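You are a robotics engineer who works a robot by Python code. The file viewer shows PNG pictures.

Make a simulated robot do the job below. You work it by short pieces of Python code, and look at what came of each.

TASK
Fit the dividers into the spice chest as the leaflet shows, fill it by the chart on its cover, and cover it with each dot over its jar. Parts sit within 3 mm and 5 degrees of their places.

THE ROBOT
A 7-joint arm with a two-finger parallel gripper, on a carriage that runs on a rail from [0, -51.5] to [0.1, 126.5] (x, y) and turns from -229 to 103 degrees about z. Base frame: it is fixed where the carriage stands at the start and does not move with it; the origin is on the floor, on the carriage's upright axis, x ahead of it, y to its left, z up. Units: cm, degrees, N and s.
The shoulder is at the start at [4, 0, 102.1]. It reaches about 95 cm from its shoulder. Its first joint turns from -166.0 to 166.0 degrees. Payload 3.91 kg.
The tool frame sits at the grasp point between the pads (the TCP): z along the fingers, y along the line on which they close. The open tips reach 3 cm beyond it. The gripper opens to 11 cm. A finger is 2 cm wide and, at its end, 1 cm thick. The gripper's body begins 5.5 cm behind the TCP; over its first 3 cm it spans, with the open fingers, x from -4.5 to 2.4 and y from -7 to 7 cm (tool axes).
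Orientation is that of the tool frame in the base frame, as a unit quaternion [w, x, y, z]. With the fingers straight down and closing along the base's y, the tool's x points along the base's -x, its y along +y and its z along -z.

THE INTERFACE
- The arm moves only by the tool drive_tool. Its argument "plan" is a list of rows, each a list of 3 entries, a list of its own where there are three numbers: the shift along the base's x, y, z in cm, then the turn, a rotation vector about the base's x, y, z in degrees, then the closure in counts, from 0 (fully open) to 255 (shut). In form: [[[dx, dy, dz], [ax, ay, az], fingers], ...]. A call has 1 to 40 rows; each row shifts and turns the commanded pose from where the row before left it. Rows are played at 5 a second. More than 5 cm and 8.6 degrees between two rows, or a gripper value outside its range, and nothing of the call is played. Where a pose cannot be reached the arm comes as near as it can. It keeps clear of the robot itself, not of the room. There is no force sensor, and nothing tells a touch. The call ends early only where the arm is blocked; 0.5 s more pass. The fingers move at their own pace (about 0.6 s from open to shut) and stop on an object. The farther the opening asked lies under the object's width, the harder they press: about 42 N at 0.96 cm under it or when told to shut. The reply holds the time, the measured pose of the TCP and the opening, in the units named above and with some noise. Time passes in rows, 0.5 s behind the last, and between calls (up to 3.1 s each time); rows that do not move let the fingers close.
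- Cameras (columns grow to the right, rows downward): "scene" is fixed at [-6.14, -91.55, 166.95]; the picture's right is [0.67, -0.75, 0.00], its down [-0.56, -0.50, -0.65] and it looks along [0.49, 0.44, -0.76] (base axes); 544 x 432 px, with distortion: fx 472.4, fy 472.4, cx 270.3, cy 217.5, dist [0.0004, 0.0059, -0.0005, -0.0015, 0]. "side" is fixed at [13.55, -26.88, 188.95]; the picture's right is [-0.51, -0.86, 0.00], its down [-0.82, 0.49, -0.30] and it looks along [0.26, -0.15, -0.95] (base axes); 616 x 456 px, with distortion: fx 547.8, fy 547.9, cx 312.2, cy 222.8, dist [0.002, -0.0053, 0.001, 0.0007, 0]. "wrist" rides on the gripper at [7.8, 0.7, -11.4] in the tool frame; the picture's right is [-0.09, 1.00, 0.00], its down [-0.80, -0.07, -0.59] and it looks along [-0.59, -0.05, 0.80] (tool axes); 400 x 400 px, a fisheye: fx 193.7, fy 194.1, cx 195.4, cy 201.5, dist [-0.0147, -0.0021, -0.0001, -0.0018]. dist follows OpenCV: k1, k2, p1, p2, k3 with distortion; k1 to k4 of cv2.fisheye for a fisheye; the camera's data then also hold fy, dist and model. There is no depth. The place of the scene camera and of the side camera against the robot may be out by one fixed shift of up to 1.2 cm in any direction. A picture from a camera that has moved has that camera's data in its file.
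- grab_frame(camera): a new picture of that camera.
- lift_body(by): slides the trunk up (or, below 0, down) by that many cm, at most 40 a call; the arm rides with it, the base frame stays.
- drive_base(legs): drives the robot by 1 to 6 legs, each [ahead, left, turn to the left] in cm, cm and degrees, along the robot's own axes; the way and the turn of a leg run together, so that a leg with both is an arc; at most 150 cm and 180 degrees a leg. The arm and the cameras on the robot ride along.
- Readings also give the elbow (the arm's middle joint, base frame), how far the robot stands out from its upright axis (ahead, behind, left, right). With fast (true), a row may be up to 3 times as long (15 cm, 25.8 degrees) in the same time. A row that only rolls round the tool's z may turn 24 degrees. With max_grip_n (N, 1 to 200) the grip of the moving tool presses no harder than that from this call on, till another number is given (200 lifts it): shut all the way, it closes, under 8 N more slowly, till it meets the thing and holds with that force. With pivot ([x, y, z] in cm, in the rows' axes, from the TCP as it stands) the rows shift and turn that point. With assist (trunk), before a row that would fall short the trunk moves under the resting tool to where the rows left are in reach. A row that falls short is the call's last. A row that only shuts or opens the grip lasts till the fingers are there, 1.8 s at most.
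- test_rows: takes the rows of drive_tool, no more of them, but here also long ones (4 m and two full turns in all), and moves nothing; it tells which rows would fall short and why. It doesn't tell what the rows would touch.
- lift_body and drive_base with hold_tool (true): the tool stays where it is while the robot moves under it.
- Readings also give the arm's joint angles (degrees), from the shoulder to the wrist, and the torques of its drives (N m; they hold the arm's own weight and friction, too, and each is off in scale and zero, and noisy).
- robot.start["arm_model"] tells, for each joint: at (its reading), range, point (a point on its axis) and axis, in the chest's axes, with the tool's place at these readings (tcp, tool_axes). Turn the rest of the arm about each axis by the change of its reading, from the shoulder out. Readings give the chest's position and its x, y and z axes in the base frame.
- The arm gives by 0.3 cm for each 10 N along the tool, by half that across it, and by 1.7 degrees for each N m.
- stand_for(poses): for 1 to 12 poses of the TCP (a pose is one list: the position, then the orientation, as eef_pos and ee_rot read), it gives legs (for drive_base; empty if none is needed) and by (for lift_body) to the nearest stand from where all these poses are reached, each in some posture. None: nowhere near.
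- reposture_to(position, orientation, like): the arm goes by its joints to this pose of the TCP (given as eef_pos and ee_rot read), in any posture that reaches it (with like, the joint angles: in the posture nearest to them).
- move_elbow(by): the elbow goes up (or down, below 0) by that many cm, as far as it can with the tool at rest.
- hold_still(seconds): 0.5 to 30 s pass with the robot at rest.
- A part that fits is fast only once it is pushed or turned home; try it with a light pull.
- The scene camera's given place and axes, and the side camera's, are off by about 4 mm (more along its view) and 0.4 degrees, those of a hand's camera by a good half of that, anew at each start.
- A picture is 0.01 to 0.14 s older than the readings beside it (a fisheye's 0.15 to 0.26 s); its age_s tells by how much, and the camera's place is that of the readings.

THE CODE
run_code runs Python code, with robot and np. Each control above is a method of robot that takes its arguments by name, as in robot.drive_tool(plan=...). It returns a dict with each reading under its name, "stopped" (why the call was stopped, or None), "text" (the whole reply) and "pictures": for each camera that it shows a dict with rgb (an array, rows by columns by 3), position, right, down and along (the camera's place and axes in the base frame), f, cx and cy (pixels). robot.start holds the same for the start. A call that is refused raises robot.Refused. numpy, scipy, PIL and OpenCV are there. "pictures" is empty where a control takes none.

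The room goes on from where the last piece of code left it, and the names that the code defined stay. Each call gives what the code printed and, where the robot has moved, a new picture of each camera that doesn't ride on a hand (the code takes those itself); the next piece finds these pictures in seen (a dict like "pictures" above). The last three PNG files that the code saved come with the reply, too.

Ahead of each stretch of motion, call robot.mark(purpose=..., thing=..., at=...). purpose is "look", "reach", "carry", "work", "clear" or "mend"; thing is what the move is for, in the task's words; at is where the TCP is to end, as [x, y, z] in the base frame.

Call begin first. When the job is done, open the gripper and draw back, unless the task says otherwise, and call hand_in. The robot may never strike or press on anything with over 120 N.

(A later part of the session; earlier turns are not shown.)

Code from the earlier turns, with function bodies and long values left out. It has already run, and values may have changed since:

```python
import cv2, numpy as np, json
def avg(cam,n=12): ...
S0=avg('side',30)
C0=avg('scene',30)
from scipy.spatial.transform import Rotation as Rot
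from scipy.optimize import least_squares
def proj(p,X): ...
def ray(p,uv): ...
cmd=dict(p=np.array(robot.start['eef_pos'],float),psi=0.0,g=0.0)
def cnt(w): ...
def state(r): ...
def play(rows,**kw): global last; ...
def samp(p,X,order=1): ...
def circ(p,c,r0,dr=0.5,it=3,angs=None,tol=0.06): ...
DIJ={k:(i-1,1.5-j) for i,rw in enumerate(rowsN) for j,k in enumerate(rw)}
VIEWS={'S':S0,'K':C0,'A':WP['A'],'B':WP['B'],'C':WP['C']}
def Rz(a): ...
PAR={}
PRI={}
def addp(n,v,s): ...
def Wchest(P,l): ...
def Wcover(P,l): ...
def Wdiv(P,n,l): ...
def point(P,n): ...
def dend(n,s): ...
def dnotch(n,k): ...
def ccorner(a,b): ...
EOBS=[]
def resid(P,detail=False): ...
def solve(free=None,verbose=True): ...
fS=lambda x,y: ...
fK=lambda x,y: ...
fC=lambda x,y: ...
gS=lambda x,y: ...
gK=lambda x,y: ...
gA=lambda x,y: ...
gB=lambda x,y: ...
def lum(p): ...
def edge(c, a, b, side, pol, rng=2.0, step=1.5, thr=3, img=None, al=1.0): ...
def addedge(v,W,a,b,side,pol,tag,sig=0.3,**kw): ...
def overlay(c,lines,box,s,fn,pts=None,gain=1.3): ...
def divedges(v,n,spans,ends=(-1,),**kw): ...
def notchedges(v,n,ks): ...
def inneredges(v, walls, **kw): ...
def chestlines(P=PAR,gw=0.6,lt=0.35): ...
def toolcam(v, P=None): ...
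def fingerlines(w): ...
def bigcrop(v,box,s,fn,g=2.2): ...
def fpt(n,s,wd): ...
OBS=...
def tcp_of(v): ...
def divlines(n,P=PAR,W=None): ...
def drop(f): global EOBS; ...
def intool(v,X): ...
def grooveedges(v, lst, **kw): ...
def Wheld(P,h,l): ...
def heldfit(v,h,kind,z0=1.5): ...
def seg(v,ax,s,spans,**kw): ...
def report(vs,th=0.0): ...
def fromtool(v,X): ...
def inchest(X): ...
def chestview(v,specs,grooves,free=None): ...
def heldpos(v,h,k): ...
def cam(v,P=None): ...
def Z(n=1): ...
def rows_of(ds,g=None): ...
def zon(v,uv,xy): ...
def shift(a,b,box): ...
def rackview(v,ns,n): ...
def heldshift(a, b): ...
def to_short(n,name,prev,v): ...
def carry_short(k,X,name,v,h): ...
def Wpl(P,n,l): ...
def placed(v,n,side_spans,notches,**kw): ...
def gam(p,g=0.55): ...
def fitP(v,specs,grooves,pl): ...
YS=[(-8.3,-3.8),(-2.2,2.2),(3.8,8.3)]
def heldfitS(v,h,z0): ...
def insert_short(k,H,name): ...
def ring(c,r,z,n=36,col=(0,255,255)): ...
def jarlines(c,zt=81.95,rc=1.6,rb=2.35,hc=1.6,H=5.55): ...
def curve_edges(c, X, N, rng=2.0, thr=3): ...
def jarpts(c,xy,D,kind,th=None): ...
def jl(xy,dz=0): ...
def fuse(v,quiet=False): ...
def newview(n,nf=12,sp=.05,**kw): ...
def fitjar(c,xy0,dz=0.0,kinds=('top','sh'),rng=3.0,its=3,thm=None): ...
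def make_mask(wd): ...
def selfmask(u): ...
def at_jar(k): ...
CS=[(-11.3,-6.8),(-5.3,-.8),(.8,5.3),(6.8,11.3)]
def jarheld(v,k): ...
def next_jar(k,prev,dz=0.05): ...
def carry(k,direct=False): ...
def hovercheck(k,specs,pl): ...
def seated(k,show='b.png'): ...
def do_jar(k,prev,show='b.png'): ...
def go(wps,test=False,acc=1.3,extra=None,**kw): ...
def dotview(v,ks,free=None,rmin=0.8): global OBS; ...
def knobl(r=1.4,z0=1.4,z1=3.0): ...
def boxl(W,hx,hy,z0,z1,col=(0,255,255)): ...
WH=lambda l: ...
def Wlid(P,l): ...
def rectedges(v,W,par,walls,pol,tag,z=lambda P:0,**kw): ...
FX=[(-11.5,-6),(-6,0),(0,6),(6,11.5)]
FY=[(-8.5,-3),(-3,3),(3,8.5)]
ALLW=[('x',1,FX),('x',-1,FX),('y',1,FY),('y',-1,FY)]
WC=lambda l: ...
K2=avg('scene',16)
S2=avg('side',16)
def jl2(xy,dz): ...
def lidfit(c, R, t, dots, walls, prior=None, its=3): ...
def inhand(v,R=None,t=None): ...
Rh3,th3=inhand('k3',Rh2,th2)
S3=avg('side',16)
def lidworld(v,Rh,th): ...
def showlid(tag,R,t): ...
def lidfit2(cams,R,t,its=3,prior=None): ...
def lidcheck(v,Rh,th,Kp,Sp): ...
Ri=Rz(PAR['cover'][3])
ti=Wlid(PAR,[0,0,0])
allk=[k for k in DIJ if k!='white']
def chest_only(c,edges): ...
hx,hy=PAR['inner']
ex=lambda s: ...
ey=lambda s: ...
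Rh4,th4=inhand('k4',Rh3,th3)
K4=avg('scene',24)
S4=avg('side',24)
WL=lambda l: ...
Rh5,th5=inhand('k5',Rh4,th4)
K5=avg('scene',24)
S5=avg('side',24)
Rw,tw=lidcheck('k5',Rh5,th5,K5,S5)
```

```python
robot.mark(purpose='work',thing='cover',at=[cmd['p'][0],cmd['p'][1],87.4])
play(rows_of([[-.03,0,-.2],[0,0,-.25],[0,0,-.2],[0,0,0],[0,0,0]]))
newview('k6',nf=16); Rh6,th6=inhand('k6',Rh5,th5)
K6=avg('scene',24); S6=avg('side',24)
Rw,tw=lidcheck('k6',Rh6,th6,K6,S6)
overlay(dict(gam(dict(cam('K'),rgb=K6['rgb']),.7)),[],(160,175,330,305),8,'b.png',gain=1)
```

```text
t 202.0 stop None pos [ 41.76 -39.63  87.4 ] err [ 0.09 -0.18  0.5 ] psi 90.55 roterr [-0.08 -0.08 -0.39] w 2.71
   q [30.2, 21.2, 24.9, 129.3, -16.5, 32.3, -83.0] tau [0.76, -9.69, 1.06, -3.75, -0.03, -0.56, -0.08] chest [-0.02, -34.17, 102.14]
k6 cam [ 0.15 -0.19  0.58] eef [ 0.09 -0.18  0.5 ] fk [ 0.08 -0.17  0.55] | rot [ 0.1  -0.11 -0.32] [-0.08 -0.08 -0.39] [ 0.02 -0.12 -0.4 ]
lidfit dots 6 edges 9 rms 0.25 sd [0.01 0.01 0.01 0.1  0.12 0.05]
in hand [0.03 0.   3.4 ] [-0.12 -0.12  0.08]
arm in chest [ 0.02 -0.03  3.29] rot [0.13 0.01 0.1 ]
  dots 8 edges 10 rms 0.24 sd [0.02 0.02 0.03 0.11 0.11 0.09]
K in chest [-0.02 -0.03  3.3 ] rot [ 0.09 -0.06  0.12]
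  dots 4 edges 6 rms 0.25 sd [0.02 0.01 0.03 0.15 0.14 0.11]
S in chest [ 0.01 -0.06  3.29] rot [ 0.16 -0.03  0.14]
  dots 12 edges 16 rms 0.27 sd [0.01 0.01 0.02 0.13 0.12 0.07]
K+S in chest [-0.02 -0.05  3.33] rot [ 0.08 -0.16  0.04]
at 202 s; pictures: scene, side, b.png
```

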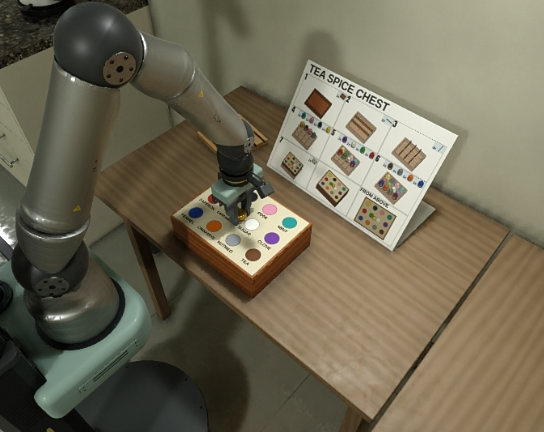

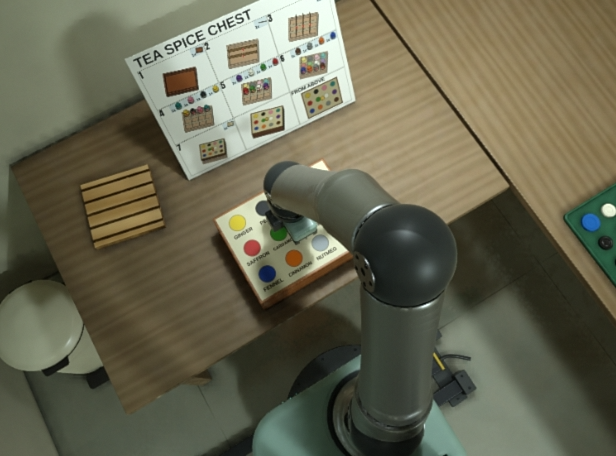

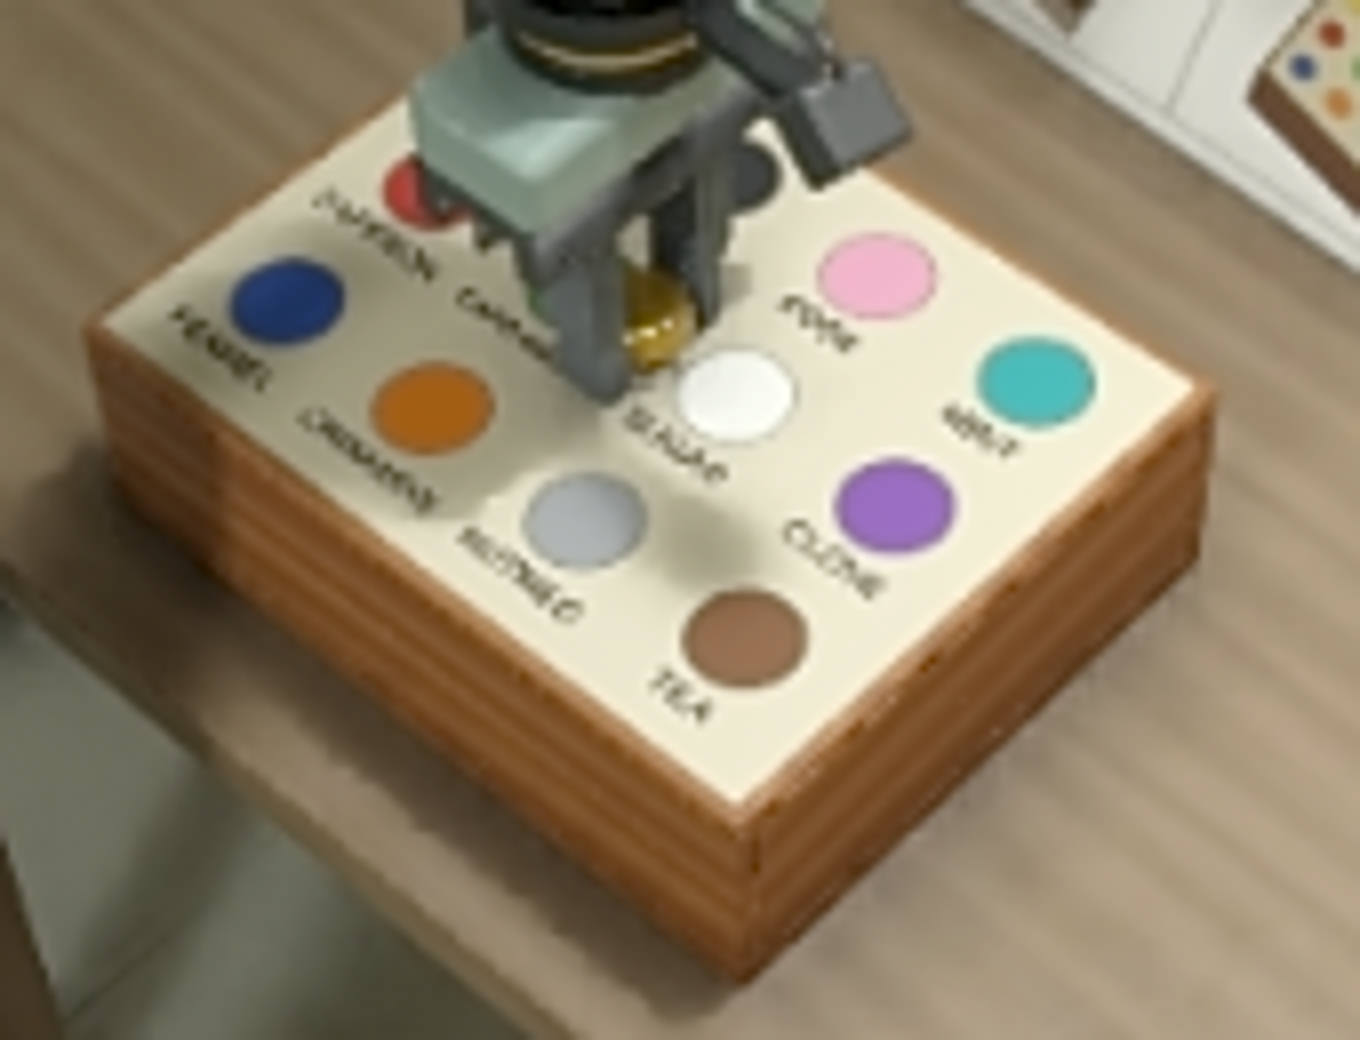

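```python
s=cmd['p'].copy(); end=[s[0]-2,s[1],99.0]
robot.mark(purpose='clear',thing='cover',at=end)
play(rows_of([[0,0,.45]],255)+rows_of([[0,0,0],[0,0,0]],int(cnt(5.5))))
go([dict(p=[s[0],s[1],92.0],w=8,r=2),dict(p=end,w=11)],extra=Z(2))
newview('end',nf=12); K7=avg('scene',24); S7=avg('side',24)
cK=(dict(cam('K'),rgb=K7['rgb']),list(DIJ),ALLW); R,t=lidfit2([cK],Rw,tw,prior=(Rw,tw,np.array([9,9,0.05]),np.array([.3,.3,9]))); showlid('K',R,t)
R,t=lidfit(cam('end'),Rw,tw,['teal','purple','brown','pink','grey','black','orange','yellow','blue'],[('y',1,FY),('x',1,FX[1:]),('x',-1,FX[1:])]); showlid('wrist',R,t)
print('leaflet',shift(C0,K7,(300,100,440,200)),shift(S0,S7,(150,30,330,130)),'rack',shift(S3,S7,(78,165,168,250)))
overlay(dict(gam(dict(cam('K'),rgb=K7['rgb']),.7)),[],(160,165,330,305),7,'b.png',gain=1)
overlay(cam('end'),[],(0,0,400,260),2.5,'a.png',gain=1.1)
```

```text
t 202.9 stop None pos [ 41.81 -39.59  87.46] err [ 0.14 -0.14  0.11] psi 90.55 roterr [-0.08 -0.08 -0.39] w 5.51
   q [30.2, 21.2, 24.9, 129.4, -16.6, 32.1, -82.9] tau [0.7, -12.94, 1.44, -5.07, -0.09, -0.06, -0.09] chest [0.03, -34.18, 102.13]
t 205.2 stop None pos [ 39.76 -39.55  98.98] err [ 0.09 -0.1  -0.02] psi 90.55 roterr [ 0.24 -0.24 -0.06] w 5.52
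   q [37.5, 4.2, 29.9, 126.6, -2.4, 49.6, -96.7] tau [0.61, -8.52, 0.56, -7.0, -0.12, -0.08, -0.08] chest [0.03, -34.18, 102.13]
end cam [ 0.1  -0.13  0.05] eef [ 0.09 -0.1  -0.02] fk [ 0.13 -0.15 -0.02] | rot [ 0.18 -0.38 -0.04] [ 0.24 -0.24 -0.06] [ 0.24 -0.21 -0.06]
  dots 12 edges 14 rms 0.51 sd [0.03 0.03 0.05 0.09 0.11 0.07]
K in chest [-0.04 -0.07  3.34] rot [-0.09 -0.01  0.07]
lidfit dots 8 edges 9 rms 0.27 sd [0.01 0.01 0.02 0.2  0.23 0.06]
wrist in chest [ 0.04 -0.02  3.25] rot [ 0.19 -0.32  0.03]
leaflet (array([-0.01,  0.  ], dtype=float32), 0.994) (array([-0.04,  0.04], dtype=float32), 0.982) rack (array([-0.04, -0.01], dtype=float32), 0.988)
at 205 s; pictures: scene, side, b.png, a.png
```

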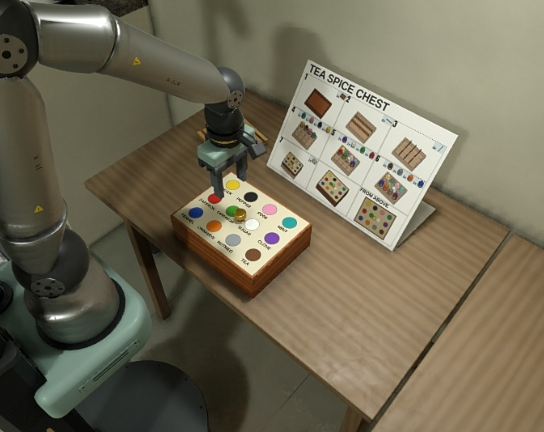

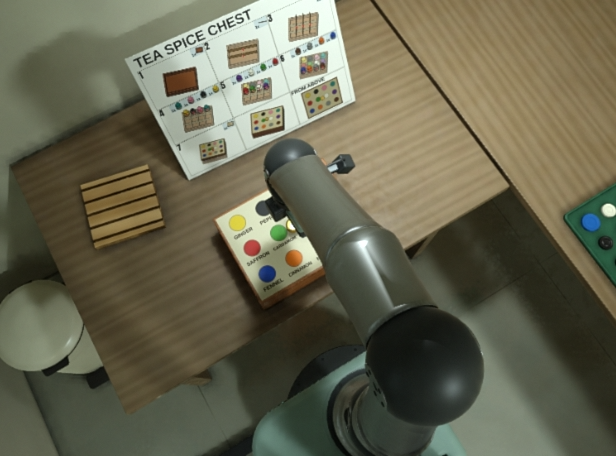

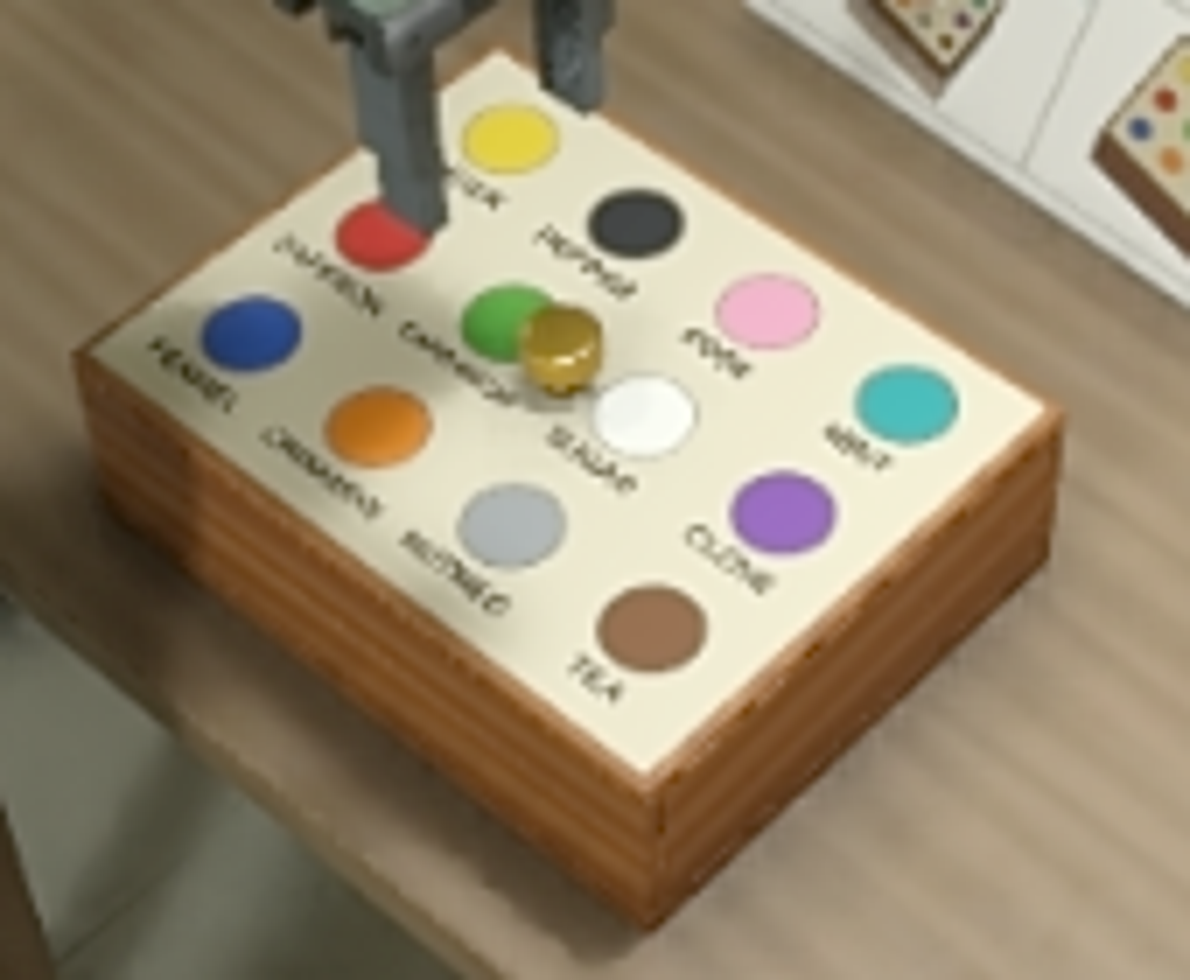

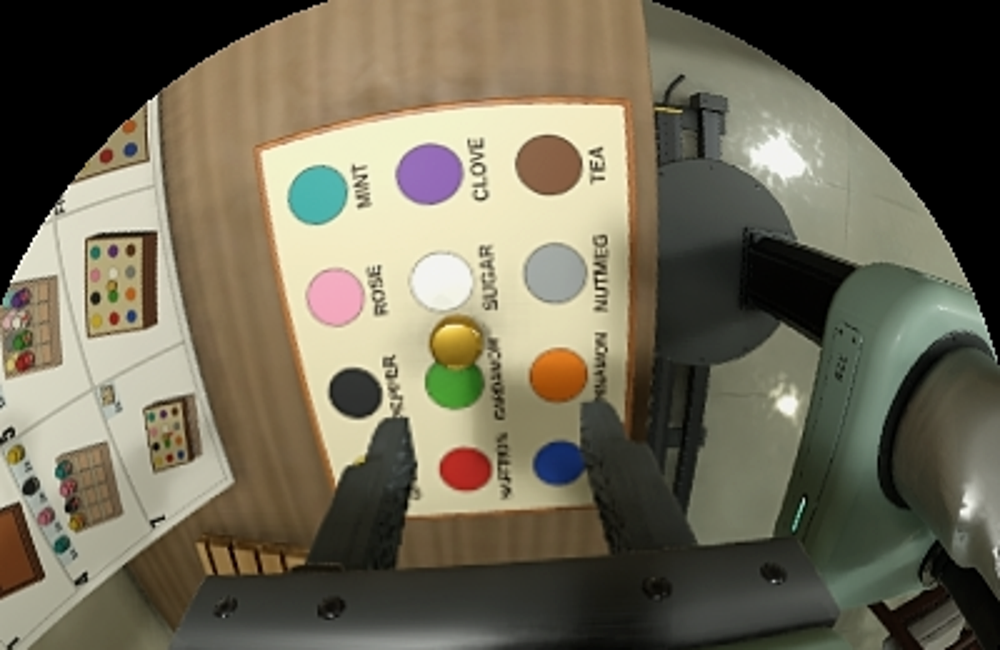

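```python
robot.mark(purpose='clear',thing='cover',at=cmd['p'].tolist())
r=play([[[0,0,0],[0,0,0],0]])
```

```text
t 206.0 stop None pos [ 39.76 -39.55  98.98] err [ 0.09 -0.1  -0.02] psi 90.55 roterr [ 0.24 -0.24 -0.06] w 11.0
   q [37.5, 4.2, 29.9, 126.6, -2.4, 49.6, -96.7] tau [0.8, -8.57, 0.26, -7.13, -0.07, -0.07, -0.06] chest [0.03, -34.18, 102.13]
at 206 s; pictures: scene, side
```

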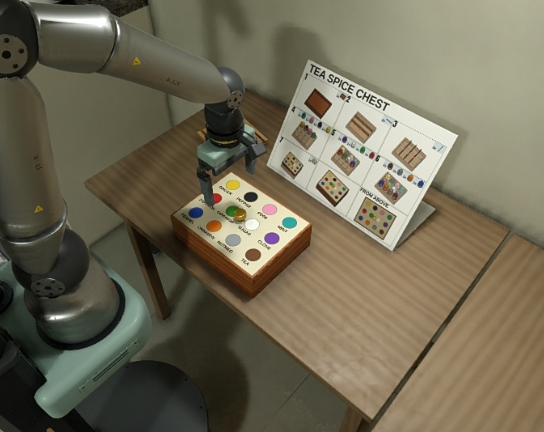

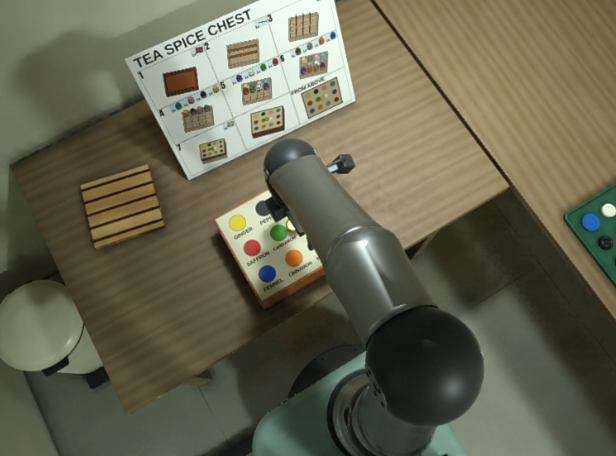

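Request:
hand_in()

```text
Handed in.
```

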